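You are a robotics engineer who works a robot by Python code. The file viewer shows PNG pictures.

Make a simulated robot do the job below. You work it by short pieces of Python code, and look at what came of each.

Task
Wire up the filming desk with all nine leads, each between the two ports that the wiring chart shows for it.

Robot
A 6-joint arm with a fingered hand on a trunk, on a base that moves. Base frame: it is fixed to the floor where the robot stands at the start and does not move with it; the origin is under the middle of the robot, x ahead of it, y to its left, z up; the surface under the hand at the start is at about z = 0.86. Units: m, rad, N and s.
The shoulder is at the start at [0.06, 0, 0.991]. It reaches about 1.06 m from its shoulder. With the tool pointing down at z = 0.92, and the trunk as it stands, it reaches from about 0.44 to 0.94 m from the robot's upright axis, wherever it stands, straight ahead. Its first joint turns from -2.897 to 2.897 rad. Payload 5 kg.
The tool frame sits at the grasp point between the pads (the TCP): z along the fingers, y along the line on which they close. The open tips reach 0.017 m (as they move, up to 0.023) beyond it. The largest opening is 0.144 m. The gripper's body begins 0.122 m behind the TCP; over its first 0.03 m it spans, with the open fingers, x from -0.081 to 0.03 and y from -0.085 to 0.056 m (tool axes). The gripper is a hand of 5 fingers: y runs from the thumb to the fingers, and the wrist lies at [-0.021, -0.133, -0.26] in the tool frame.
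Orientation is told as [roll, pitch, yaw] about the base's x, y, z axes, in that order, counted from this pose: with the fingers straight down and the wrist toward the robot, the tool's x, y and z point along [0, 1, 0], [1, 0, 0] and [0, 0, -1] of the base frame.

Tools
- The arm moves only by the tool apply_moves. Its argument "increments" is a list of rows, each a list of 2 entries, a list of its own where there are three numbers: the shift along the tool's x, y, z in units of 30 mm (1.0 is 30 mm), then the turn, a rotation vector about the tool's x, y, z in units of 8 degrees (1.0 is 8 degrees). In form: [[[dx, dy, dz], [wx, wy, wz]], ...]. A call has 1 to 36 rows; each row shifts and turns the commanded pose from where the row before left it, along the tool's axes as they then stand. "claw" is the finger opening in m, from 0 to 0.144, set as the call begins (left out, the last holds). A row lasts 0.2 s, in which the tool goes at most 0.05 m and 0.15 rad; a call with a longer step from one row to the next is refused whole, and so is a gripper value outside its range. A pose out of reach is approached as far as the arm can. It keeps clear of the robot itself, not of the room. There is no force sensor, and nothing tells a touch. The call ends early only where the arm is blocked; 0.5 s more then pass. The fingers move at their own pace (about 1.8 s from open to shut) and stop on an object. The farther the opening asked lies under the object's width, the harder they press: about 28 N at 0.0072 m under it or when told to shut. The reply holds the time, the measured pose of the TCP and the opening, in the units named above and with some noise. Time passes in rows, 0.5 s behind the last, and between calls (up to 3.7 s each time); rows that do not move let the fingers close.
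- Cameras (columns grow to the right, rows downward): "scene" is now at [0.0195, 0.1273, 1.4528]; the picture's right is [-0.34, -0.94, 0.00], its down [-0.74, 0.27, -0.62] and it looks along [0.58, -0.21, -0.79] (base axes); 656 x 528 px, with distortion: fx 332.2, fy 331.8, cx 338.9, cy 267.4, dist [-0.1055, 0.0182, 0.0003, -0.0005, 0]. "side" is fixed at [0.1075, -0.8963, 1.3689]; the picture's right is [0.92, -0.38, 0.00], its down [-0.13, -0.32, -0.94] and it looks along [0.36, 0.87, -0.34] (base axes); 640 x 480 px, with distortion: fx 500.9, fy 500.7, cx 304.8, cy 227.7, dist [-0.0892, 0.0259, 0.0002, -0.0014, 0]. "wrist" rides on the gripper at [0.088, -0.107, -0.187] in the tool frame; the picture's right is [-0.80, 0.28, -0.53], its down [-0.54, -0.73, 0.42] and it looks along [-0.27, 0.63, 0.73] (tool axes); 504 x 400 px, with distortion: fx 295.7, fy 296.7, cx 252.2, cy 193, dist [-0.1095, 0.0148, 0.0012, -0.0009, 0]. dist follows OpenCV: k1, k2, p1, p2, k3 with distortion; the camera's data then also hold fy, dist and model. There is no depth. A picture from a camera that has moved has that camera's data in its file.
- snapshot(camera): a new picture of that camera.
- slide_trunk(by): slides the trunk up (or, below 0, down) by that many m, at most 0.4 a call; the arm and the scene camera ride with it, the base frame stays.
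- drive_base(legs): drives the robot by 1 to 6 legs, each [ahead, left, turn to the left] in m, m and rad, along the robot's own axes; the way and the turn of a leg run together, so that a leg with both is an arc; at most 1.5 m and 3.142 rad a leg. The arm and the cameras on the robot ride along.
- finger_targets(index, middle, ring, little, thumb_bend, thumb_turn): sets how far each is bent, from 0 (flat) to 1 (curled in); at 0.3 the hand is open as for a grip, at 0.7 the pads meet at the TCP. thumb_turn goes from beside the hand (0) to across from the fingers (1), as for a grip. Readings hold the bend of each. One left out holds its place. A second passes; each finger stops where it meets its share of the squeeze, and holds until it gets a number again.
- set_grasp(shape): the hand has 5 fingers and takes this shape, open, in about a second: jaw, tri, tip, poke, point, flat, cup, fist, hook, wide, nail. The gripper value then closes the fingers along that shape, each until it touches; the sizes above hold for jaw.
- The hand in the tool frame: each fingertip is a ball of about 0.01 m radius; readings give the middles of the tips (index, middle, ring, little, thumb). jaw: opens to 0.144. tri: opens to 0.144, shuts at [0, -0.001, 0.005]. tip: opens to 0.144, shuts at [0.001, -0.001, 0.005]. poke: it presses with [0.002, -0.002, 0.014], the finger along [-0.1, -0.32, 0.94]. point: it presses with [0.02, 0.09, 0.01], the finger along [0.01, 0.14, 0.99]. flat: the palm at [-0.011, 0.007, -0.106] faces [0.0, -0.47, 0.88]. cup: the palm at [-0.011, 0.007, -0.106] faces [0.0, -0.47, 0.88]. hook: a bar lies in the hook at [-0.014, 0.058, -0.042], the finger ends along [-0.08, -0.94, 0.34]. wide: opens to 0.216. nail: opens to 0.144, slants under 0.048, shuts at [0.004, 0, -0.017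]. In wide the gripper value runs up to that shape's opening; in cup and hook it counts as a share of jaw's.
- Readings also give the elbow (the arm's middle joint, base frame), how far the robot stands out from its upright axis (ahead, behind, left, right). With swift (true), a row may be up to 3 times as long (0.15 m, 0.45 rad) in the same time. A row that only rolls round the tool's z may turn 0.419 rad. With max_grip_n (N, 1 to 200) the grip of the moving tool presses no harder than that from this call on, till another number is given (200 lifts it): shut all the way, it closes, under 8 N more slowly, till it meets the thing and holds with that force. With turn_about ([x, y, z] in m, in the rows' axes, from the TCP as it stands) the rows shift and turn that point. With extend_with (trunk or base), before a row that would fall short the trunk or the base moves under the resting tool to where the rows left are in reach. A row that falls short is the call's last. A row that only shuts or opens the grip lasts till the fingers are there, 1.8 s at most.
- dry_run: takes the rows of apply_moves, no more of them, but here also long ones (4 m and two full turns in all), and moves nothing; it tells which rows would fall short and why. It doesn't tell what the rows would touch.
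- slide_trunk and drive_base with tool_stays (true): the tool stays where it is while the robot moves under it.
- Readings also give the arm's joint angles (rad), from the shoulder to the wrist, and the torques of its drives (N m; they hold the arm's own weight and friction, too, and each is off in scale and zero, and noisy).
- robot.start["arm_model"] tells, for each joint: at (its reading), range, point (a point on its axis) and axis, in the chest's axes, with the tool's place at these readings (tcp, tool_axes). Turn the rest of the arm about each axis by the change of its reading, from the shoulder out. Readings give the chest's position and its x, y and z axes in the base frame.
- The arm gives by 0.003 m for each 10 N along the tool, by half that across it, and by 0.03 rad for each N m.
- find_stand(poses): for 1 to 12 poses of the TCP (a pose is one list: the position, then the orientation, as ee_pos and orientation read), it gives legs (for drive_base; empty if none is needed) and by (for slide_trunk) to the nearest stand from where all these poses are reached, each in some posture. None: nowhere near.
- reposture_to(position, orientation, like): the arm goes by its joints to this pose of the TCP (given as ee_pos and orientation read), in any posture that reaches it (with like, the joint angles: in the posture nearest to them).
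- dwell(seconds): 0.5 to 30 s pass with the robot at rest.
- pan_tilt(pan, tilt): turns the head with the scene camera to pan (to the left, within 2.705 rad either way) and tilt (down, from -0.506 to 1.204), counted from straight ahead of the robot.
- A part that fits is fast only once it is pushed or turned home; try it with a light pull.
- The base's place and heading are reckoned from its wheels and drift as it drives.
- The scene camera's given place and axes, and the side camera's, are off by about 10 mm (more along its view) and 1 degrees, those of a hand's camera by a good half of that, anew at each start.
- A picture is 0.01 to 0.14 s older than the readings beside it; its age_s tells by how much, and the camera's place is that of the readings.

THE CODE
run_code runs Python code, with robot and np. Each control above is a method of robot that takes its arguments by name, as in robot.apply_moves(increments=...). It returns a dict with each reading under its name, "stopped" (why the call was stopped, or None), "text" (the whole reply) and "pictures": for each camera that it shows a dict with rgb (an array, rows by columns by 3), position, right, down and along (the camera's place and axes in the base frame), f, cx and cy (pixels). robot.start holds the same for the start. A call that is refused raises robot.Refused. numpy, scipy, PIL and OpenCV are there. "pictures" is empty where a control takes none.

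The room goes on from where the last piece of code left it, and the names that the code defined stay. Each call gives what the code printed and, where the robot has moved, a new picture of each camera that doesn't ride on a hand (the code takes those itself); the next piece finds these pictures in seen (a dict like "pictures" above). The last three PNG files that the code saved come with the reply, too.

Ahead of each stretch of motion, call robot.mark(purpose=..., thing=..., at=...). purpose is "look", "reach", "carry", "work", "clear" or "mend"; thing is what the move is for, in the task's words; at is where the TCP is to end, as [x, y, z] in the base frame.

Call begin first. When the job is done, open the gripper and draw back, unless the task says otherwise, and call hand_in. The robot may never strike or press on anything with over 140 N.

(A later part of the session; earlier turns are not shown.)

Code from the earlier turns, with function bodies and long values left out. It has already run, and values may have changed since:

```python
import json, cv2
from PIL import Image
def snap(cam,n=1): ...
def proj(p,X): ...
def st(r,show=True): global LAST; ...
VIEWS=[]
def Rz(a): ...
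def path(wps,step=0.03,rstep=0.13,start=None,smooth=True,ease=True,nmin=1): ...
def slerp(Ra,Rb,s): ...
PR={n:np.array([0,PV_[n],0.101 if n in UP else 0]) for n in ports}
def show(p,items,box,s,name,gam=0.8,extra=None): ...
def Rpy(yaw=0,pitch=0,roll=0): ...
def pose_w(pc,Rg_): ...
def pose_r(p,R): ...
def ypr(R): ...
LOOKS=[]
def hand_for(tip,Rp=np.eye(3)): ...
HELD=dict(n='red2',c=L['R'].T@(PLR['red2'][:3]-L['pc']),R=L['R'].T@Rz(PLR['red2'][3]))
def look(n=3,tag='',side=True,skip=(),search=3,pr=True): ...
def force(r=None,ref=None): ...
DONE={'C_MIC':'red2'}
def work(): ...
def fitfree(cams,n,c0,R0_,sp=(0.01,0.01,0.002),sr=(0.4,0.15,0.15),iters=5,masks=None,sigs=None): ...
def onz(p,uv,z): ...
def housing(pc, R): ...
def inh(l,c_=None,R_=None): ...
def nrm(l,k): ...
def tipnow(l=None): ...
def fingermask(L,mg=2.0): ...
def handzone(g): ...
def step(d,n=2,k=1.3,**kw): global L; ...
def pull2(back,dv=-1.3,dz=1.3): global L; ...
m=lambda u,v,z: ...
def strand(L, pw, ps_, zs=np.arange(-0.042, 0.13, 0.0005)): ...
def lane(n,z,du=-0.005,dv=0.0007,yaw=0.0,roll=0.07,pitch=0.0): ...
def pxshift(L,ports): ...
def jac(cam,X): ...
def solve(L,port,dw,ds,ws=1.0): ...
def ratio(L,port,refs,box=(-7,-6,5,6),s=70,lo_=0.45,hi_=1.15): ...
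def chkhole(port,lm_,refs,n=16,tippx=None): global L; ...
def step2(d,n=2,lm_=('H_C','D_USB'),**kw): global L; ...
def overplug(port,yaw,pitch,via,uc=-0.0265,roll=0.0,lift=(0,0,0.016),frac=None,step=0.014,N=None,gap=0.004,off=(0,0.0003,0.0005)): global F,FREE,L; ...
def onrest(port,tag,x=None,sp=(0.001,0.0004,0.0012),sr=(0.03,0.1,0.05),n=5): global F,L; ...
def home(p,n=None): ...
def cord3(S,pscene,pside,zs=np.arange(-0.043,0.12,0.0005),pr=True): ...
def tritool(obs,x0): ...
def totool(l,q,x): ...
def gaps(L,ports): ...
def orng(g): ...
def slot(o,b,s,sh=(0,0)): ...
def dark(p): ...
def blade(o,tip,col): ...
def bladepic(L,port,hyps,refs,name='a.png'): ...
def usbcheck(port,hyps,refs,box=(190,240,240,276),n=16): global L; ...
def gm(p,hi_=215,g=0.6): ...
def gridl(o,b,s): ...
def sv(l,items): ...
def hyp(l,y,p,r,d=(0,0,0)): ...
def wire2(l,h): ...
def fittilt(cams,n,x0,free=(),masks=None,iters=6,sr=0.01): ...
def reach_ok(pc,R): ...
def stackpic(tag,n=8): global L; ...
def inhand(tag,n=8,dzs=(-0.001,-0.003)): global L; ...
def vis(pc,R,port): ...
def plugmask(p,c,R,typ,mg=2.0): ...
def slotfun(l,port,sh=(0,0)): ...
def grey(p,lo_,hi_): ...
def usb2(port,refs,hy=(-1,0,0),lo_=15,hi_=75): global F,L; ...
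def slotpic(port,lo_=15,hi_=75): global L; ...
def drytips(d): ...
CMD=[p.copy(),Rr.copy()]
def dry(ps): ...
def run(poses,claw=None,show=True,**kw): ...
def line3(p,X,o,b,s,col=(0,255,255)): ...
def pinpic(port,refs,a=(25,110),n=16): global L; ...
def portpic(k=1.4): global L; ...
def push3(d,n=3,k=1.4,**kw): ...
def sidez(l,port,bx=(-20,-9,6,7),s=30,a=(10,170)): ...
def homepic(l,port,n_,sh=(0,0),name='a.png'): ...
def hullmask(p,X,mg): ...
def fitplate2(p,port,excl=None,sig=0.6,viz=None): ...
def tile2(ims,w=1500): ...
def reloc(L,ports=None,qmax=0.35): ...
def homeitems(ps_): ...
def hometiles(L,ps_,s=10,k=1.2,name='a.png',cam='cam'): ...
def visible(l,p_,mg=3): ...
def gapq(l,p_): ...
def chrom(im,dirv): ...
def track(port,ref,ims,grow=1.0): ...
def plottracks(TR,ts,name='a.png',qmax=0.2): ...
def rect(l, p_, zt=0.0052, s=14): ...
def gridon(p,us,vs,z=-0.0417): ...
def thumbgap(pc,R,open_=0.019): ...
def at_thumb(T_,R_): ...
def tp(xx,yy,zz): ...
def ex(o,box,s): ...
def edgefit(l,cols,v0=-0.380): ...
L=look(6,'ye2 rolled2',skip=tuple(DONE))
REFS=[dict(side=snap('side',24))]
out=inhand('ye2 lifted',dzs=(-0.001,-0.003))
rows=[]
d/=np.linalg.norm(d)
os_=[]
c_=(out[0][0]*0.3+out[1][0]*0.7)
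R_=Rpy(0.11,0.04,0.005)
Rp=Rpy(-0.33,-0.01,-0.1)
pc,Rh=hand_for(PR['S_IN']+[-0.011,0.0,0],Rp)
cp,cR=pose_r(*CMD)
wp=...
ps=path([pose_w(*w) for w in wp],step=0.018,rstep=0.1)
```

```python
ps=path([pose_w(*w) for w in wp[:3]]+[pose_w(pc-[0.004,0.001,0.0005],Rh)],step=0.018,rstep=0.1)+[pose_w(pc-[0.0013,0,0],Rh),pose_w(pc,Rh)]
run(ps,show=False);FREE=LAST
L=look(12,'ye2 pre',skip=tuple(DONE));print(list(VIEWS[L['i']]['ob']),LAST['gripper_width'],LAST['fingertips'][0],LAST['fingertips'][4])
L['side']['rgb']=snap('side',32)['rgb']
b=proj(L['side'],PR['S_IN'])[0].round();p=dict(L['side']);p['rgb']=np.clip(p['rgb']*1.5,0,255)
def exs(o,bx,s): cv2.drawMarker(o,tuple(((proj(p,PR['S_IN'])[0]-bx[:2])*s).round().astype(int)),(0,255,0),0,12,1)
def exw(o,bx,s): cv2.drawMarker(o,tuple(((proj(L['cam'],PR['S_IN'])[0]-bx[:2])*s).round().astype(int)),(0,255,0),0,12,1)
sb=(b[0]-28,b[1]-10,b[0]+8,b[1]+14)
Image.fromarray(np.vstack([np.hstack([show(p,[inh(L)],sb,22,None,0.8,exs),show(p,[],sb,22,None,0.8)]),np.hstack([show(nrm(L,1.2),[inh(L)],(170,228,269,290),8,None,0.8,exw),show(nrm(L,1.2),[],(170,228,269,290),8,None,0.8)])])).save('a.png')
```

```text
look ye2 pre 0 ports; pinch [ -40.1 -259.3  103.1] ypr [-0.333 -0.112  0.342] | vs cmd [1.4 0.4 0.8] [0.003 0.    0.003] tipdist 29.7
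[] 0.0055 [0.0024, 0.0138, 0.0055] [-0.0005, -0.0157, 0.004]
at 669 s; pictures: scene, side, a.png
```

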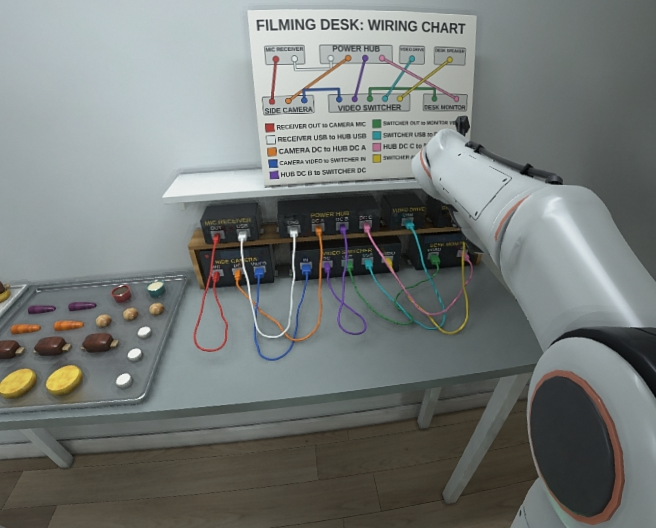

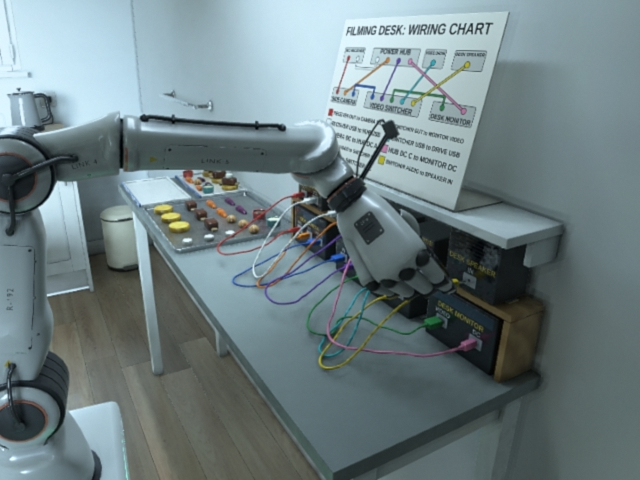

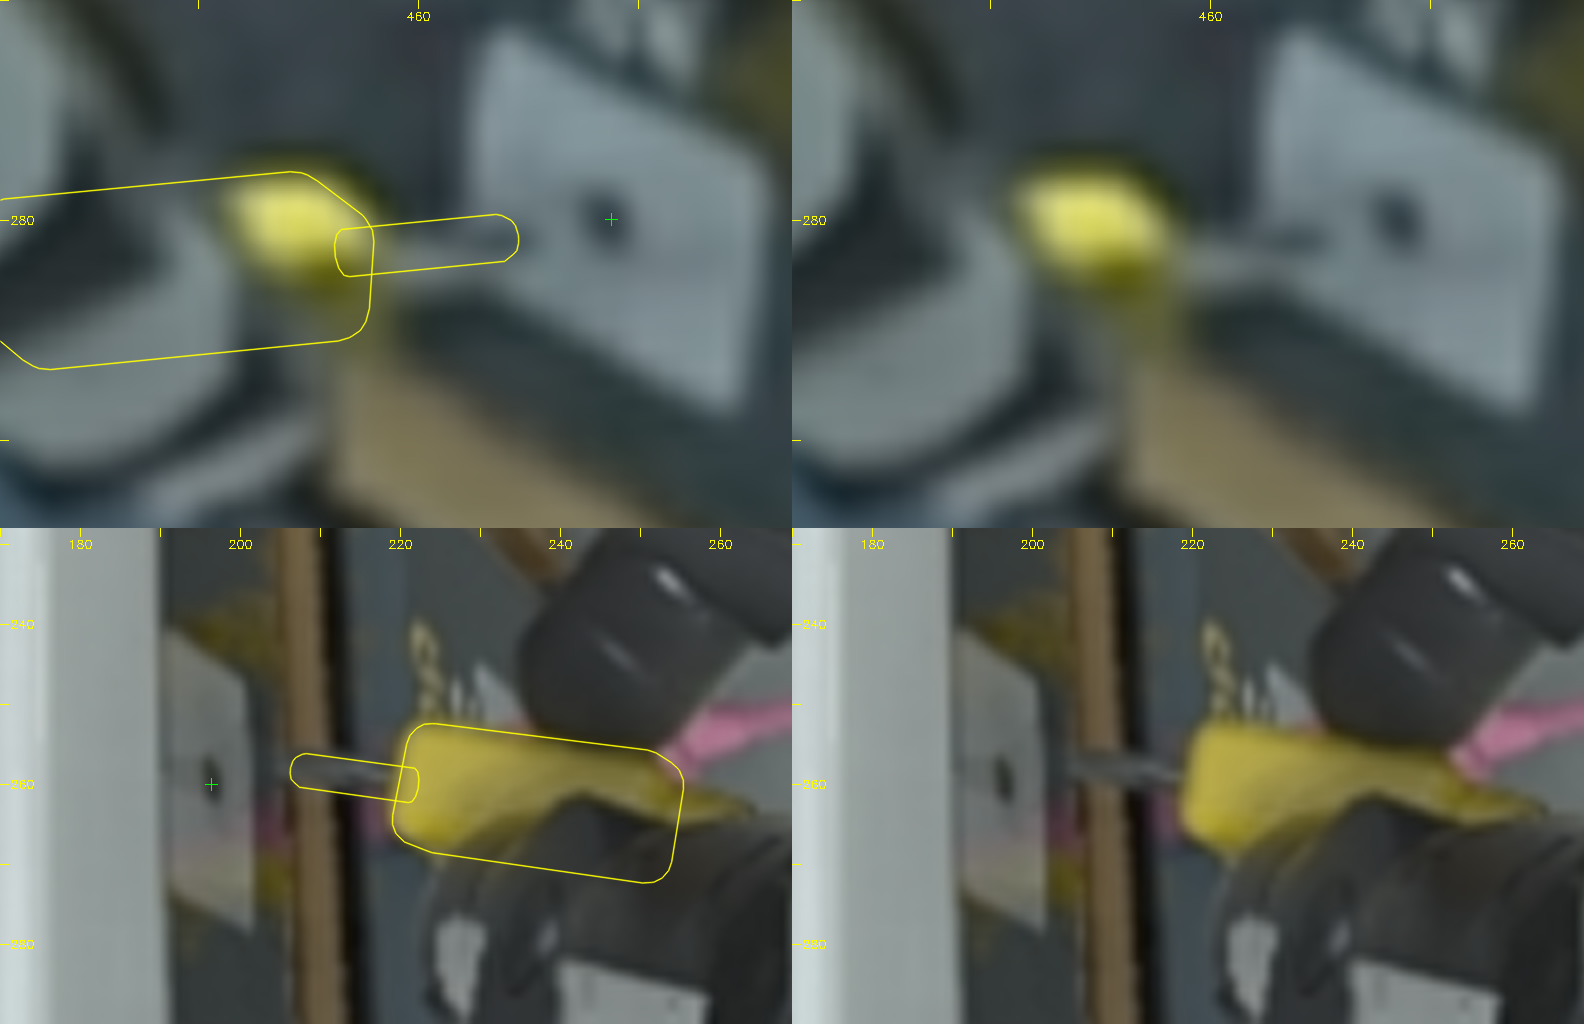

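```python
J=pinpic('S_IN',REFS,a=(25,130),n=24)
c_,R_,_=inh(L)
for s_ in(0.01385,0.0205,0.0255,0.02745): print(s_,proj(L['side'],c_+R_@[s_,0,0])[0].round(2),proj(L['cam'],c_+R_@[s_,0,0])[0].round(2))
print((tipnow()-PR['S_IN'])*1000,ypr(R_))
```

```text
hole px by model [196.39 259.99] side [468.78 279.95]
(469, 280)
[[1.06 1.05 1.07 1.1  1.1  1.09 1.08 1.08]
 [1.   0.99 1.04 1.08 1.08 1.06 1.06 1.05]
 [0.94 0.93 0.96 0.99 1.04 1.04 1.03 1.02]
 [0.9  0.89 0.87 0.9  1.01 1.06 1.03 1.02]
 [0.73 0.79 0.88 0.9  0.97 1.07 1.02 1.02]
 [0.53 0.65 0.86 0.91 0.92 0.97 0.97 0.97]
 [0.75 0.83 0.9  0.9  0.91 0.93 0.92 0.93]
 [0.9  0.94 0.92 0.89 0.91 0.94 0.98 1.  ]
 [0.96 0.95 0.92 0.9  0.93 0.95 1.02 1.05]]
J wrist [[-1.08, 0.23], [0.04, 1.15], [-0.53, -0.33]] side [[0.44, -0.13], [-0.45, -0.24], [0.08, -0.55]]
0.01385 [456.68 281.48] [221.39 260.11]
0.0205 [460.46 281.11] [214.05 259.1 ]
0.0255 [463.3  280.83] [208.62 258.35]
0.02745 [464.4  280.72] [206.53 258.06]
[-9.5844  0.4735  0.7242] [-0.3266 -0.0087 -0.0972]
at 669 s; pictures: b.png, a.png
```

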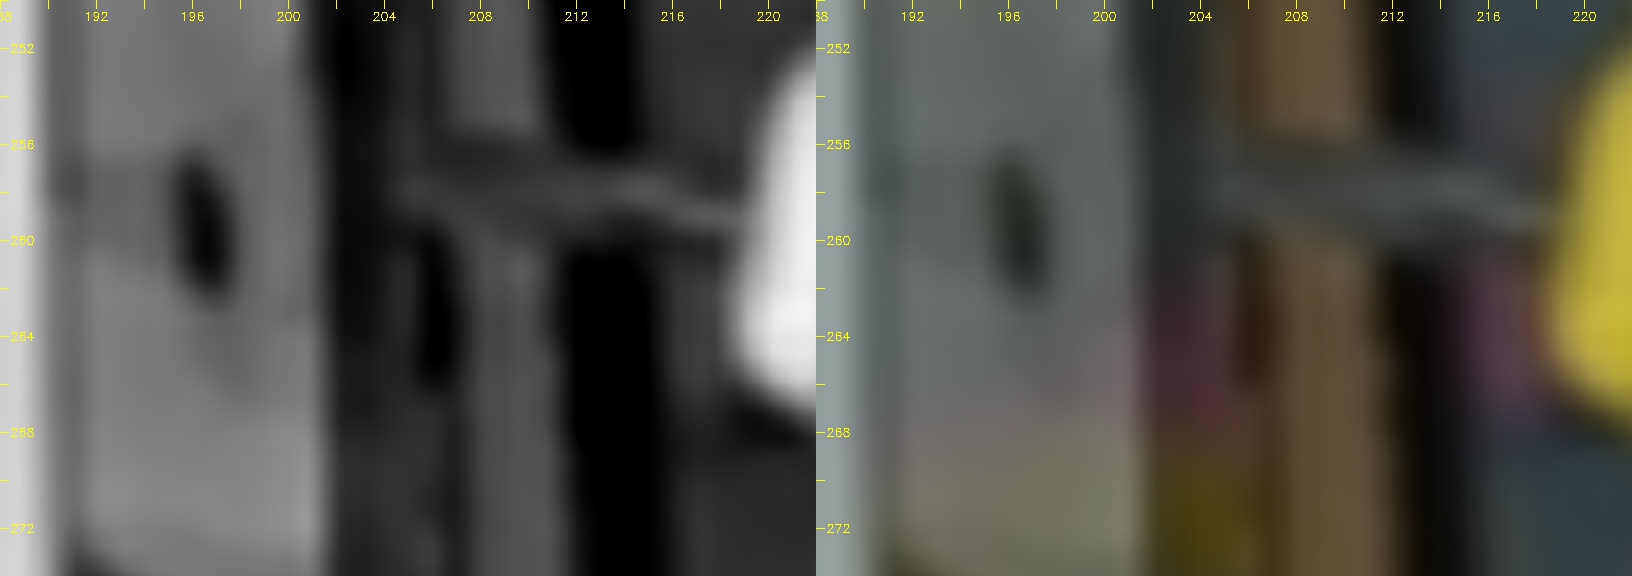

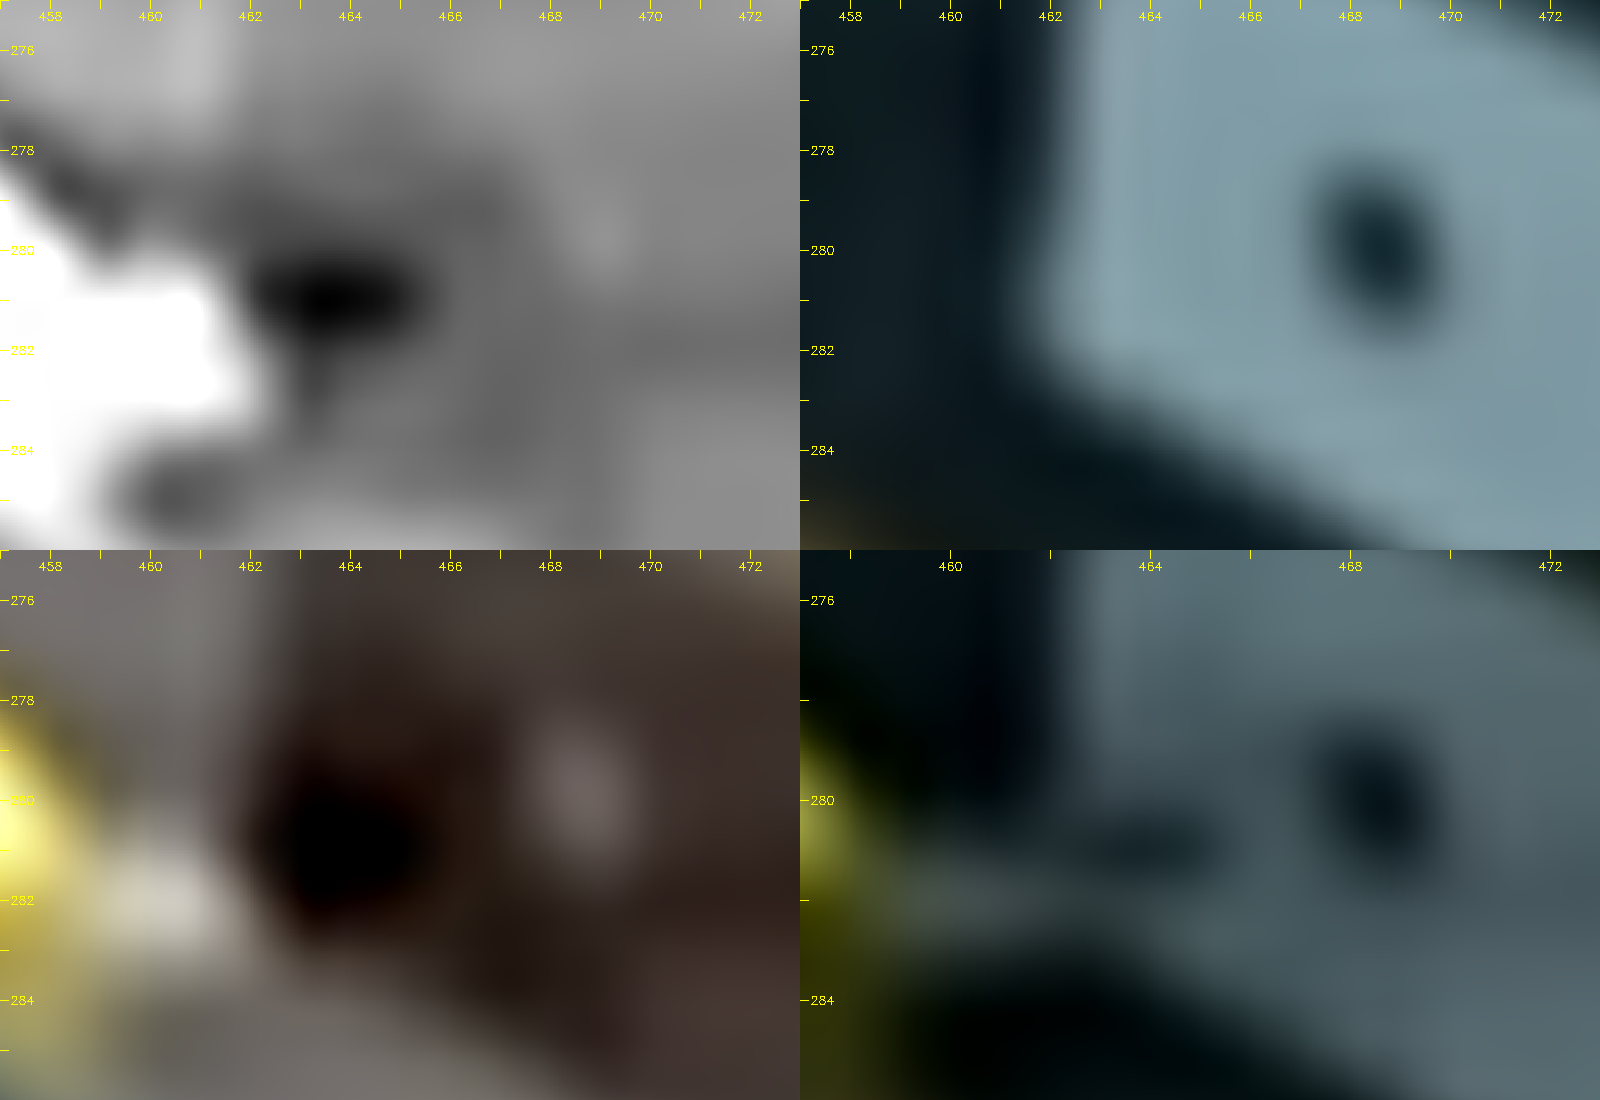

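```python
HELD['c']=HELD['c']+L['R'].T@np.array([0.0009,-0.0002,-0.0008]);HELD['c0']=HELD['c']
def turnfeed(d,dypr,n=4,**kw):
    cp,cR=pose_r(*CMD);o=tipnow()+(cp-L['pc']);ps=[]
    Rp0=inh(L)[1];e0=ypr(Rp0)
    for f in (np.arange(1,n+1)/n):
        f=f-0.25*np.sin(2*np.pi*f)/(2*np.pi)
        Q=Rpy(*(e0+np.array(dypr)*f))@Rp0.T;ps.append(pose_w(o+Q@(cp-o)+np.array(d)*f/1000,Q@cR))
    print(dry(ps));run(ps,show=False,**kw)
turnfeed((5.5,0.3,0.5),(0.19,0.0,-0.07),n=4)
J=pinpic('S_IN',REFS,a=(25,130),n=24)
c_,R_,_=inh(L)
for s_ in(0.01385,0.0205,0.0255,0.02745): print(s_,proj(L['side'],c_+R_@[s_,0,0])[0].round(2),proj(L['cam'],c_+R_@[s_,0,0])[0].round(2))
print((tipnow()-PR['S_IN'])*1000,ypr(R_),ypr(L['R']),(L['pc']-L['cmd'][0])*1000,force())
```

```text
every row is in reach
hole px by model [203.26 256.59] side [468.78 279.95]
(469, 280)
[[1.06 1.06 1.04 1.03 1.05 1.03 1.04 1.11]
 [0.96 0.97 0.96 0.93 0.95 0.96 1.   1.07]
 [0.96 0.95 0.95 0.92 0.91 0.93 0.97 1.03]
 [1.06 0.97 0.94 0.98 1.05 0.98 0.94 0.99]
 [0.92 0.87 0.86 0.93 1.1  1.04 0.93 0.97]
 [0.75 0.78 0.83 0.87 0.91 0.9  0.91 0.97]
 [0.81 0.85 0.86 0.85 0.86 0.87 0.91 1.  ]
 [0.87 0.88 0.85 0.83 0.87 0.9  0.94 1.02]
 [0.93 0.86 0.83 0.86 0.95 0.98 0.99 1.02]]
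J wrist [[-1.09, 0.01], [-0.19, 1.15], [-0.48, -0.42]] side [[0.44, -0.13], [-0.45, -0.24], [0.08, -0.55]]
0.01385 [460.37 281.84] [220.71 260.36]
0.0205 [463.7  281.14] [213.4  259.35]
0.0255 [466.19 280.61] [208.  258.6]
0.02745 [467.16 280.41] [205.92 258.31]
[-2.2932  1.2268 -0.7976] [-0.1352 -0.0084 -0.1677] [-0.134  -0.1117  0.2713] [ 2.2665  0.9724 -0.4448] [ 1.9  0.  -0.3]
at 670 s; pictures: scene, side, b.png, a.png
```

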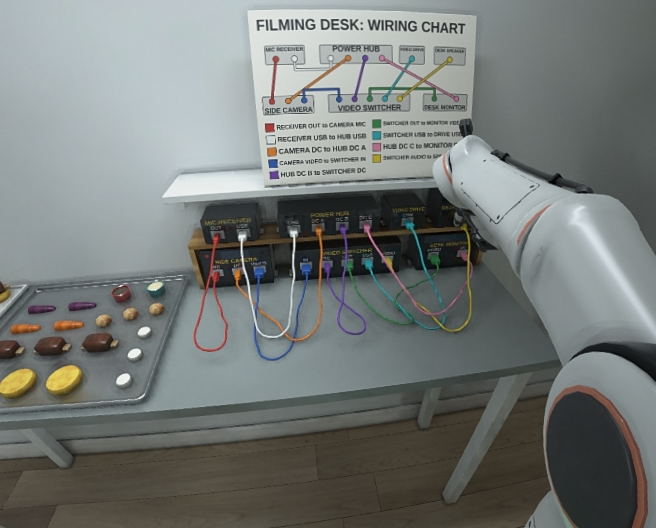

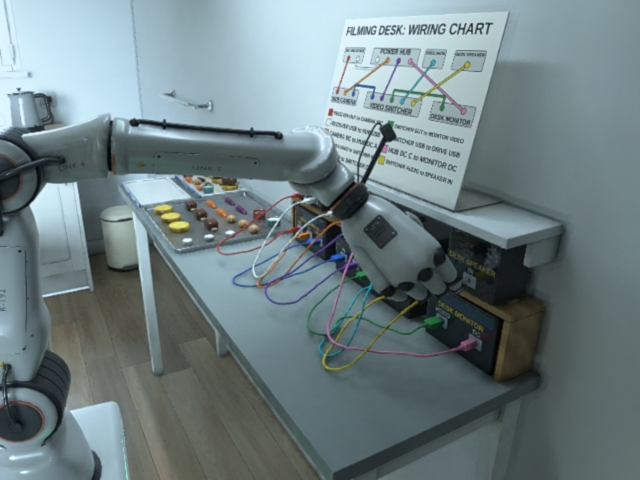

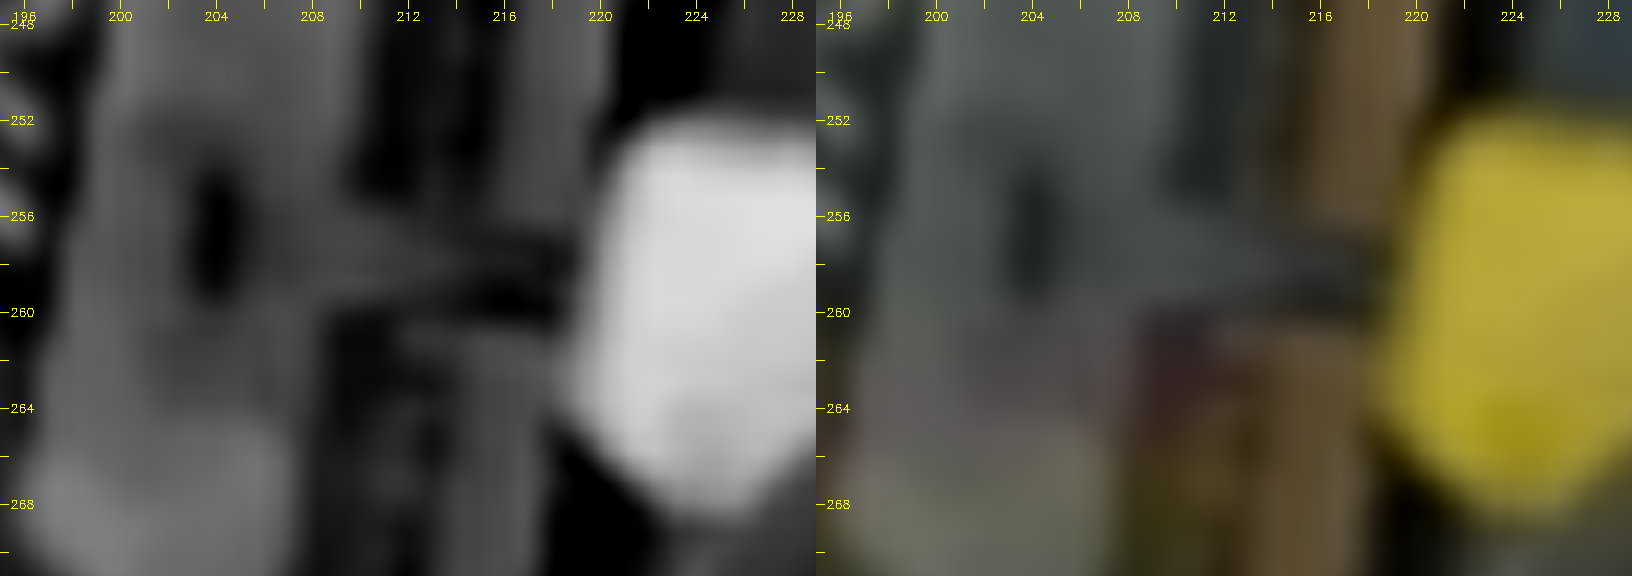

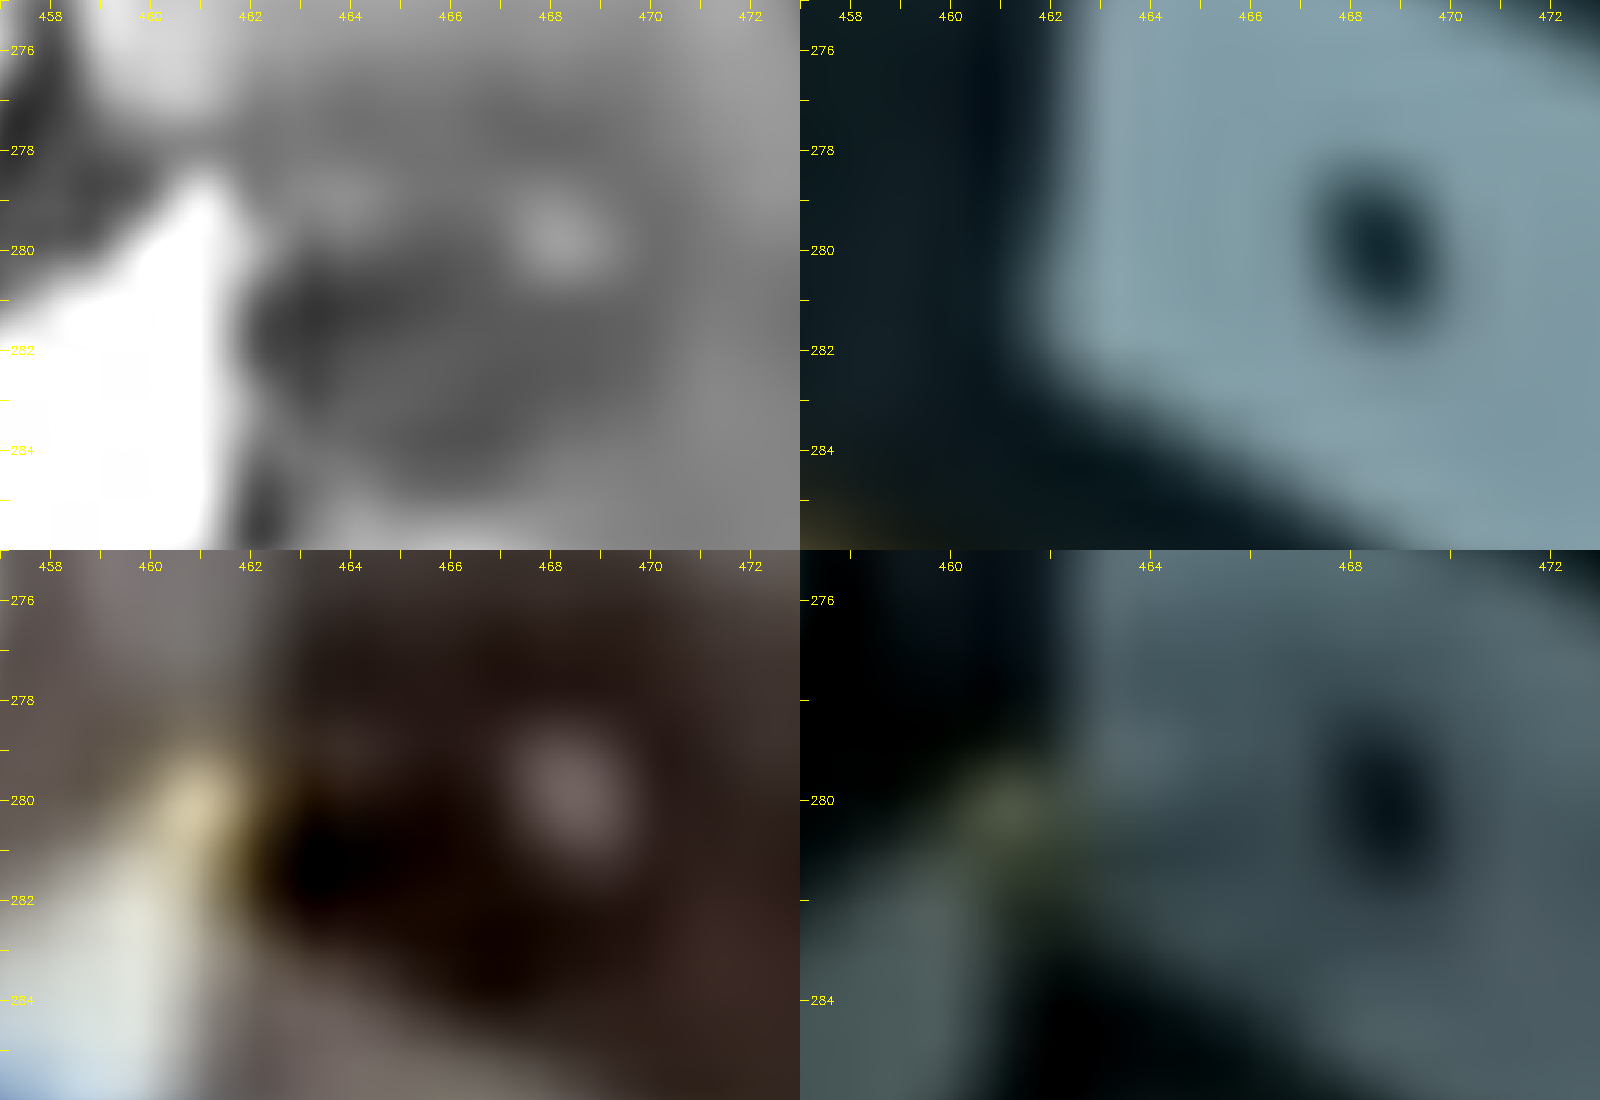

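```python
work()
cp,cR=pose_r(*CMD);o=tipnow()+(cp-L['pc']);ps=[]
for d,yw in[((0.1,0.05,0.45),0),((1.2,0.1,0.55),0.01),((2.8,0.15,0.65),0.035),((4.2,0.2,0.7),0.06)]:
    Q=Rz(yw);ps.append(pose_w(o+Q@(cp-o)+np.array(d)/1000,Q@cR))
run(ps,show=False)
J=pinpic('S_IN',REFS,a=(25,130),n=24)
c_,R_,_=inh(L)
print((tipnow()-PR['S_IN'])*1000,ypr(R_),ypr(L['R']),(L['pc']-L['cmd'][0])*1000,force(),LAST['fingertips'][0],LAST['fingertips'][4])
```

```text
hole px by model [206.79 258.11] side [468.78 279.95]
(469, 280)
[[0.52 1.04 1.2  1.14 1.11 1.14 1.13 1.09]
 [0.35 0.72 1.02 1.08 1.07 1.1  1.07 1.03]
 [0.32 0.46 0.77 1.05 1.1  1.02 1.01 0.99]
 [0.37 0.43 0.68 1.05 1.5  1.22 1.03 1.  ]
 [0.46 0.61 0.77 1.01 1.64 1.59 0.99 0.94]
 [0.75 0.94 0.93 0.95 1.2  1.25 0.95 0.95]
 [1.12 1.14 0.91 0.87 0.99 1.01 0.93 1.  ]
 [1.6  1.22 0.76 0.71 0.92 1.   0.97 1.01]
 [2.86 1.76 0.77 0.53 0.82 0.96 1.01 1.05]]
J wrist [[-1.09, -0.06], [-0.25, 1.16], [-0.48, -0.42]] side [[0.44, -0.13], [-0.45, -0.24], [0.08, -0.55]]
[ 1.159  -0.0593 -0.7808] [-0.0775 -0.009  -0.1684] [-0.0762 -0.1123  0.2706] [ 1.5235 -0.4351 -1.1483] [ 2.5  0.3 -0.2] [0.0016, 0.0131, 0.0056] [-0.0005, -0.0157, 0.004]
at 671 s; pictures: scene, side, b.png, a.png
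```

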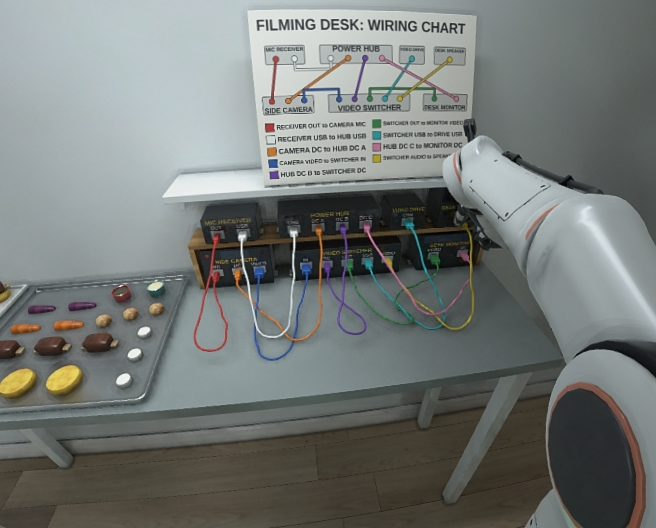

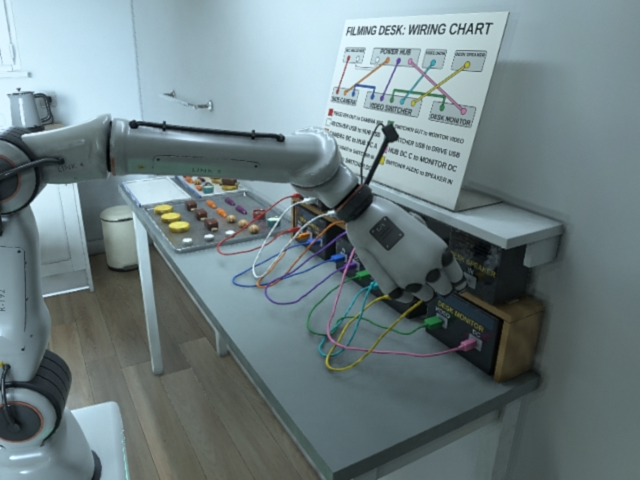

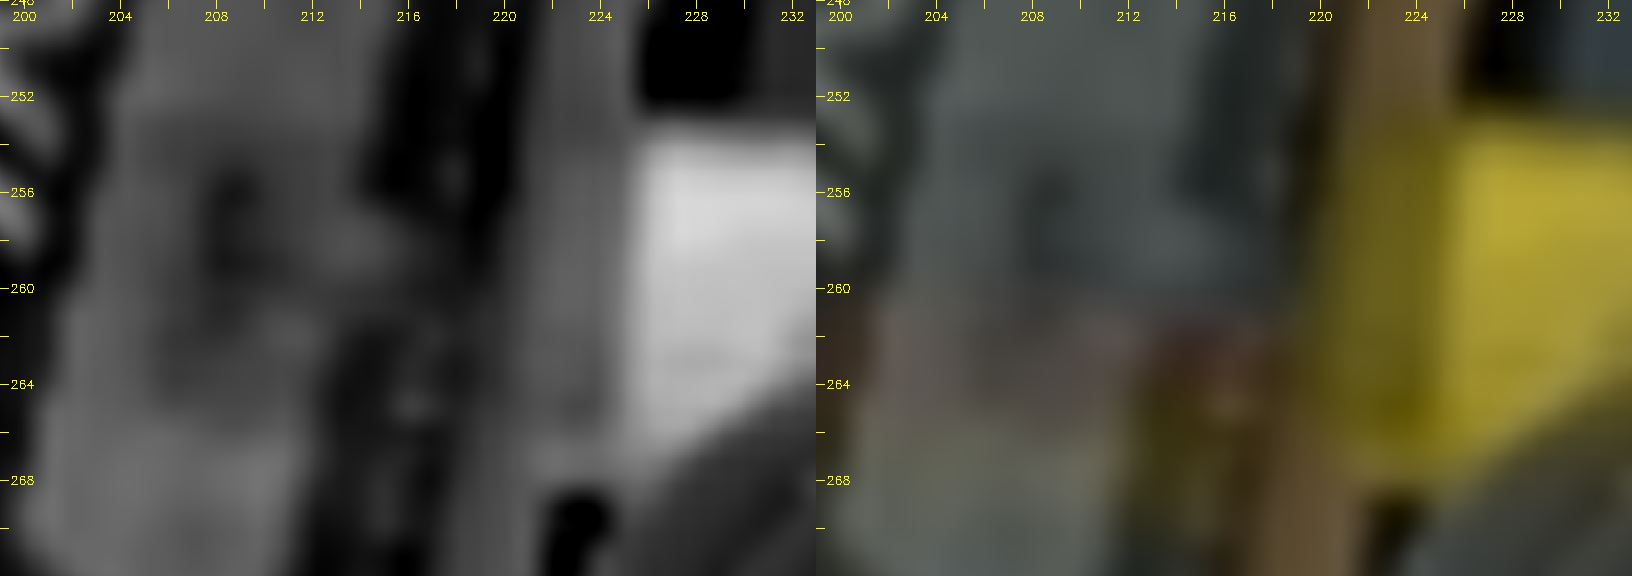

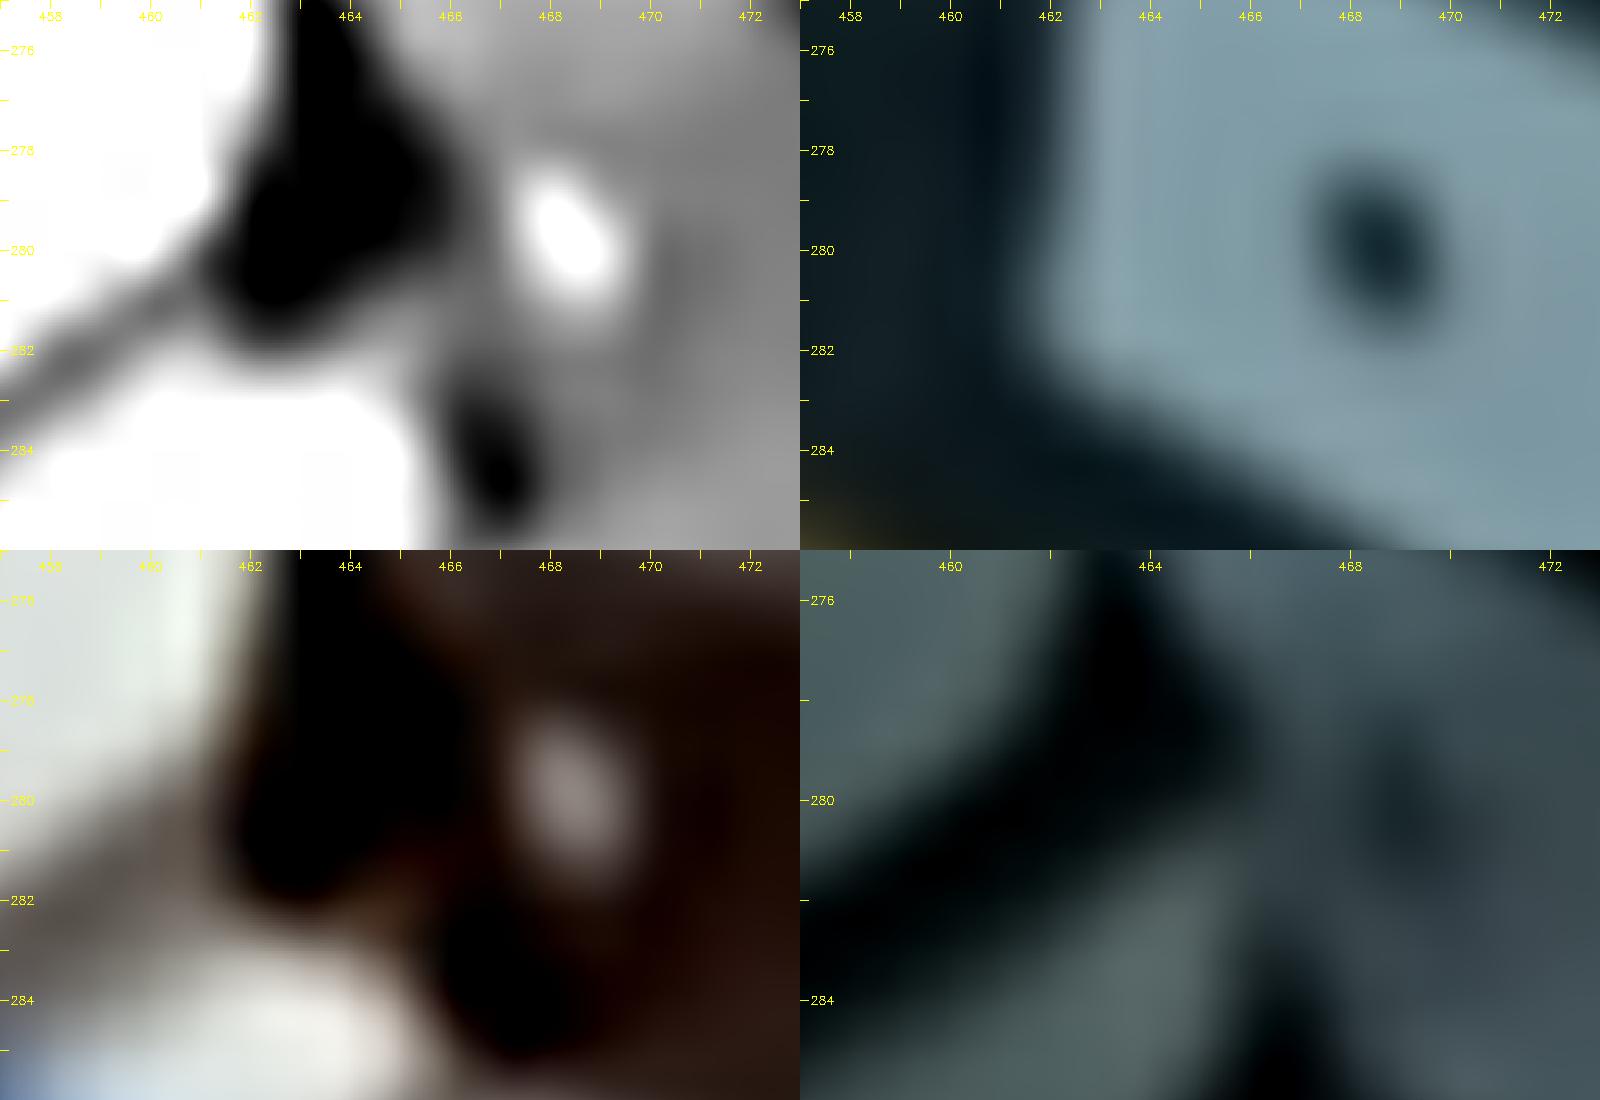

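```python
l0,l1=LOOKS[-2],LOOKS[-1];print(l0['tag'],l1['tag'])
Image.fromarray(np.vstack([np.hstack([show(nrm(l,1.3),x,(195,235,275,282),10,None,0.8) for x in([inh(l)],[])]) for l in(l0,l1)])).save('a.png')
for l in(l0,l1):
    c_,R_,_=inh(l);c,R=fitfree([l['cam']],'ye2',c_,R_,sp=(0.01,0.01,0.0002),sr=(0.4,0.03,0.03),masks=[fingermask(l,0.5)]);print(((c-c_)*1000).round(2),(ypr(R)-ypr(R_)).round(3))
```

```text
ye2 zoom ye2 zoom
ye2 c [ -29.6 -265.5  100. ] ypr [-0.134 -0.003 -0.165] sd [0.17 0.22 0.2  0.02 0.03 0.03] cost/n 3.4
[-0.06 -0.39 -0.  ] [0.001 0.005 0.003]
ye2 c [ -27.6 -267.7  100. ] ypr [-0.078 -0.003 -0.165] sd [0.2  0.19 0.2  0.02 0.03 0.03] cost/n 4.3
[-1.35  0.26  0.01] [-0.     0.006  0.003]
at 671 s; pictures: a.png
```

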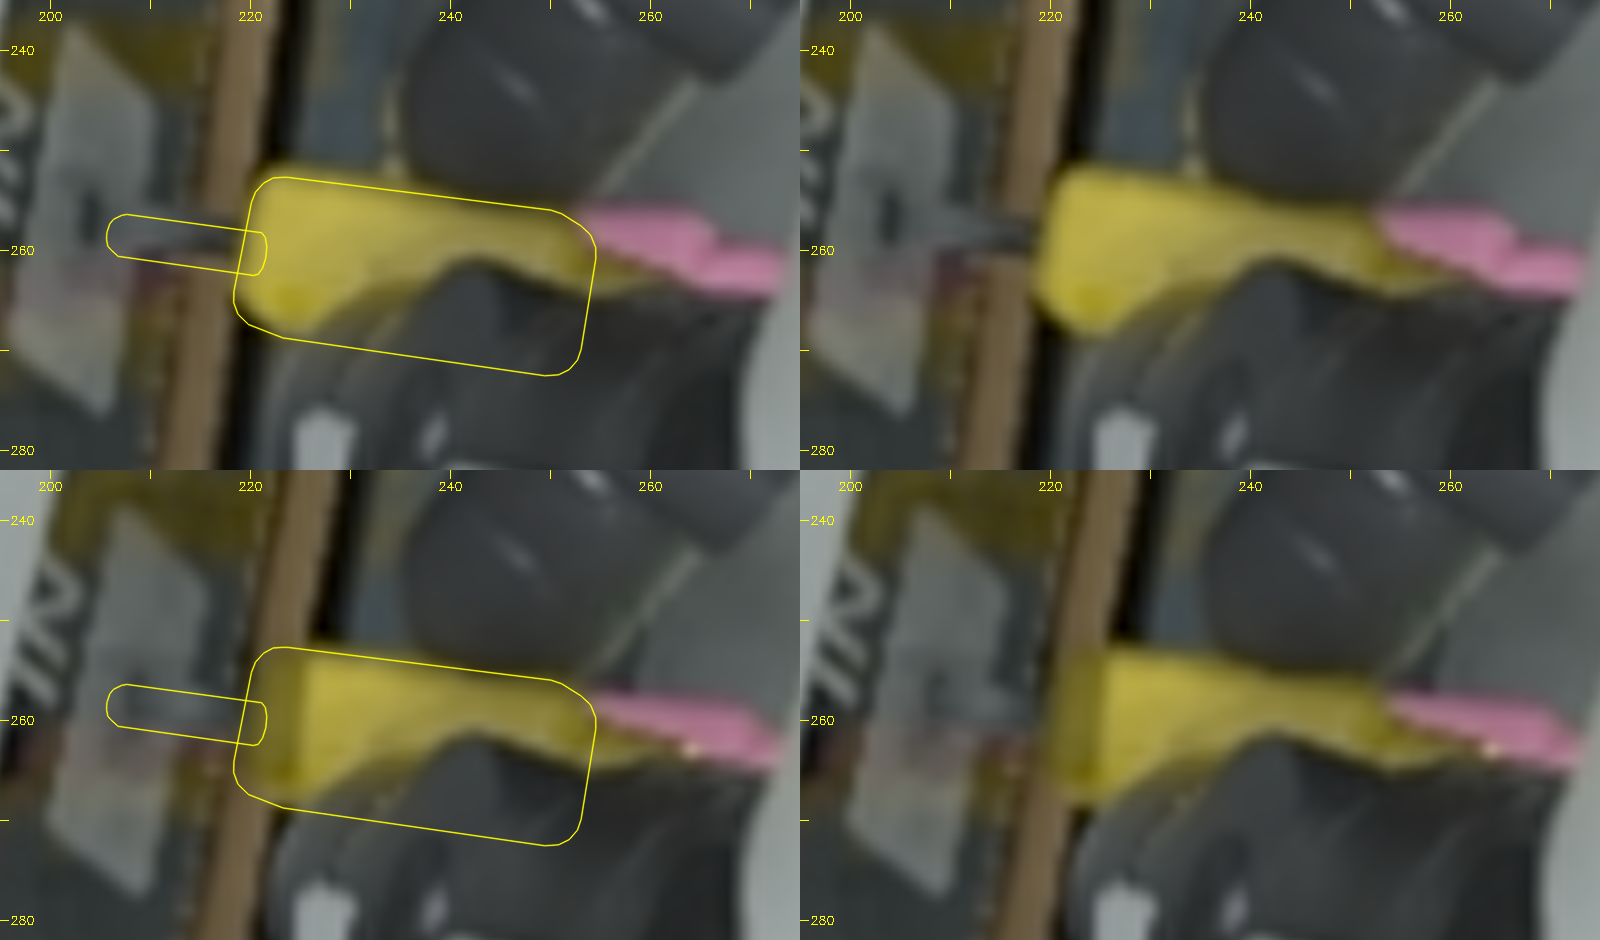

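```python
cp,cR=pose_r(*CMD);o=tipnow()+(cp-L['pc'])-[0.002,0,0];ps=[]
for d,yw,ro in[((0.4,0.5,0.15),0.02,0.015),((1.8,0.8,0.3),0.045,0.045),((3.5,0.9,0.3),0.06,0.07),((4.8,0.9,0.3),0.065,0.08)]:
    Q=Rz(yw)@Rpy(0,0,ro);ps.append(pose_w(o+Q@(cp-o)+np.array(d)/1000,Q@cR))
run(ps,show=False);portpic(1.4)
print((tipnow()-PR['S_IN'])*1000,ypr(inh(L)[1]),(L['pc']-L['cmd'][0])*1000)
Image.fromarray(np.hstack([show(nrm(L,1.3),x,(195,235,275,282),10,None,0.8) for x in([inh(L)],[])])).save('a.png')
```

```text
look ye2 push 0 ports; pinch [ -28.5 -268.9  104. ] ypr [-0.023 -0.106  0.348] | vs cmd [ 0.2 -0.5  0. ] [-0.     0.001 -0.002] tipdist 26.5
force [7.7 2.  0.4] cmd [ -28.7 -268.4  104. ] [0.0015, 0.0122, 0.0057] [-0.0004, -0.0142, 0.0038]
[4.6348 0.7857 0.6654] [-0.0159 -0.0025 -0.0919] [ 0.2051 -0.5161  0.0082]
at 673 s; pictures: scene, side, b.png, a.png
```

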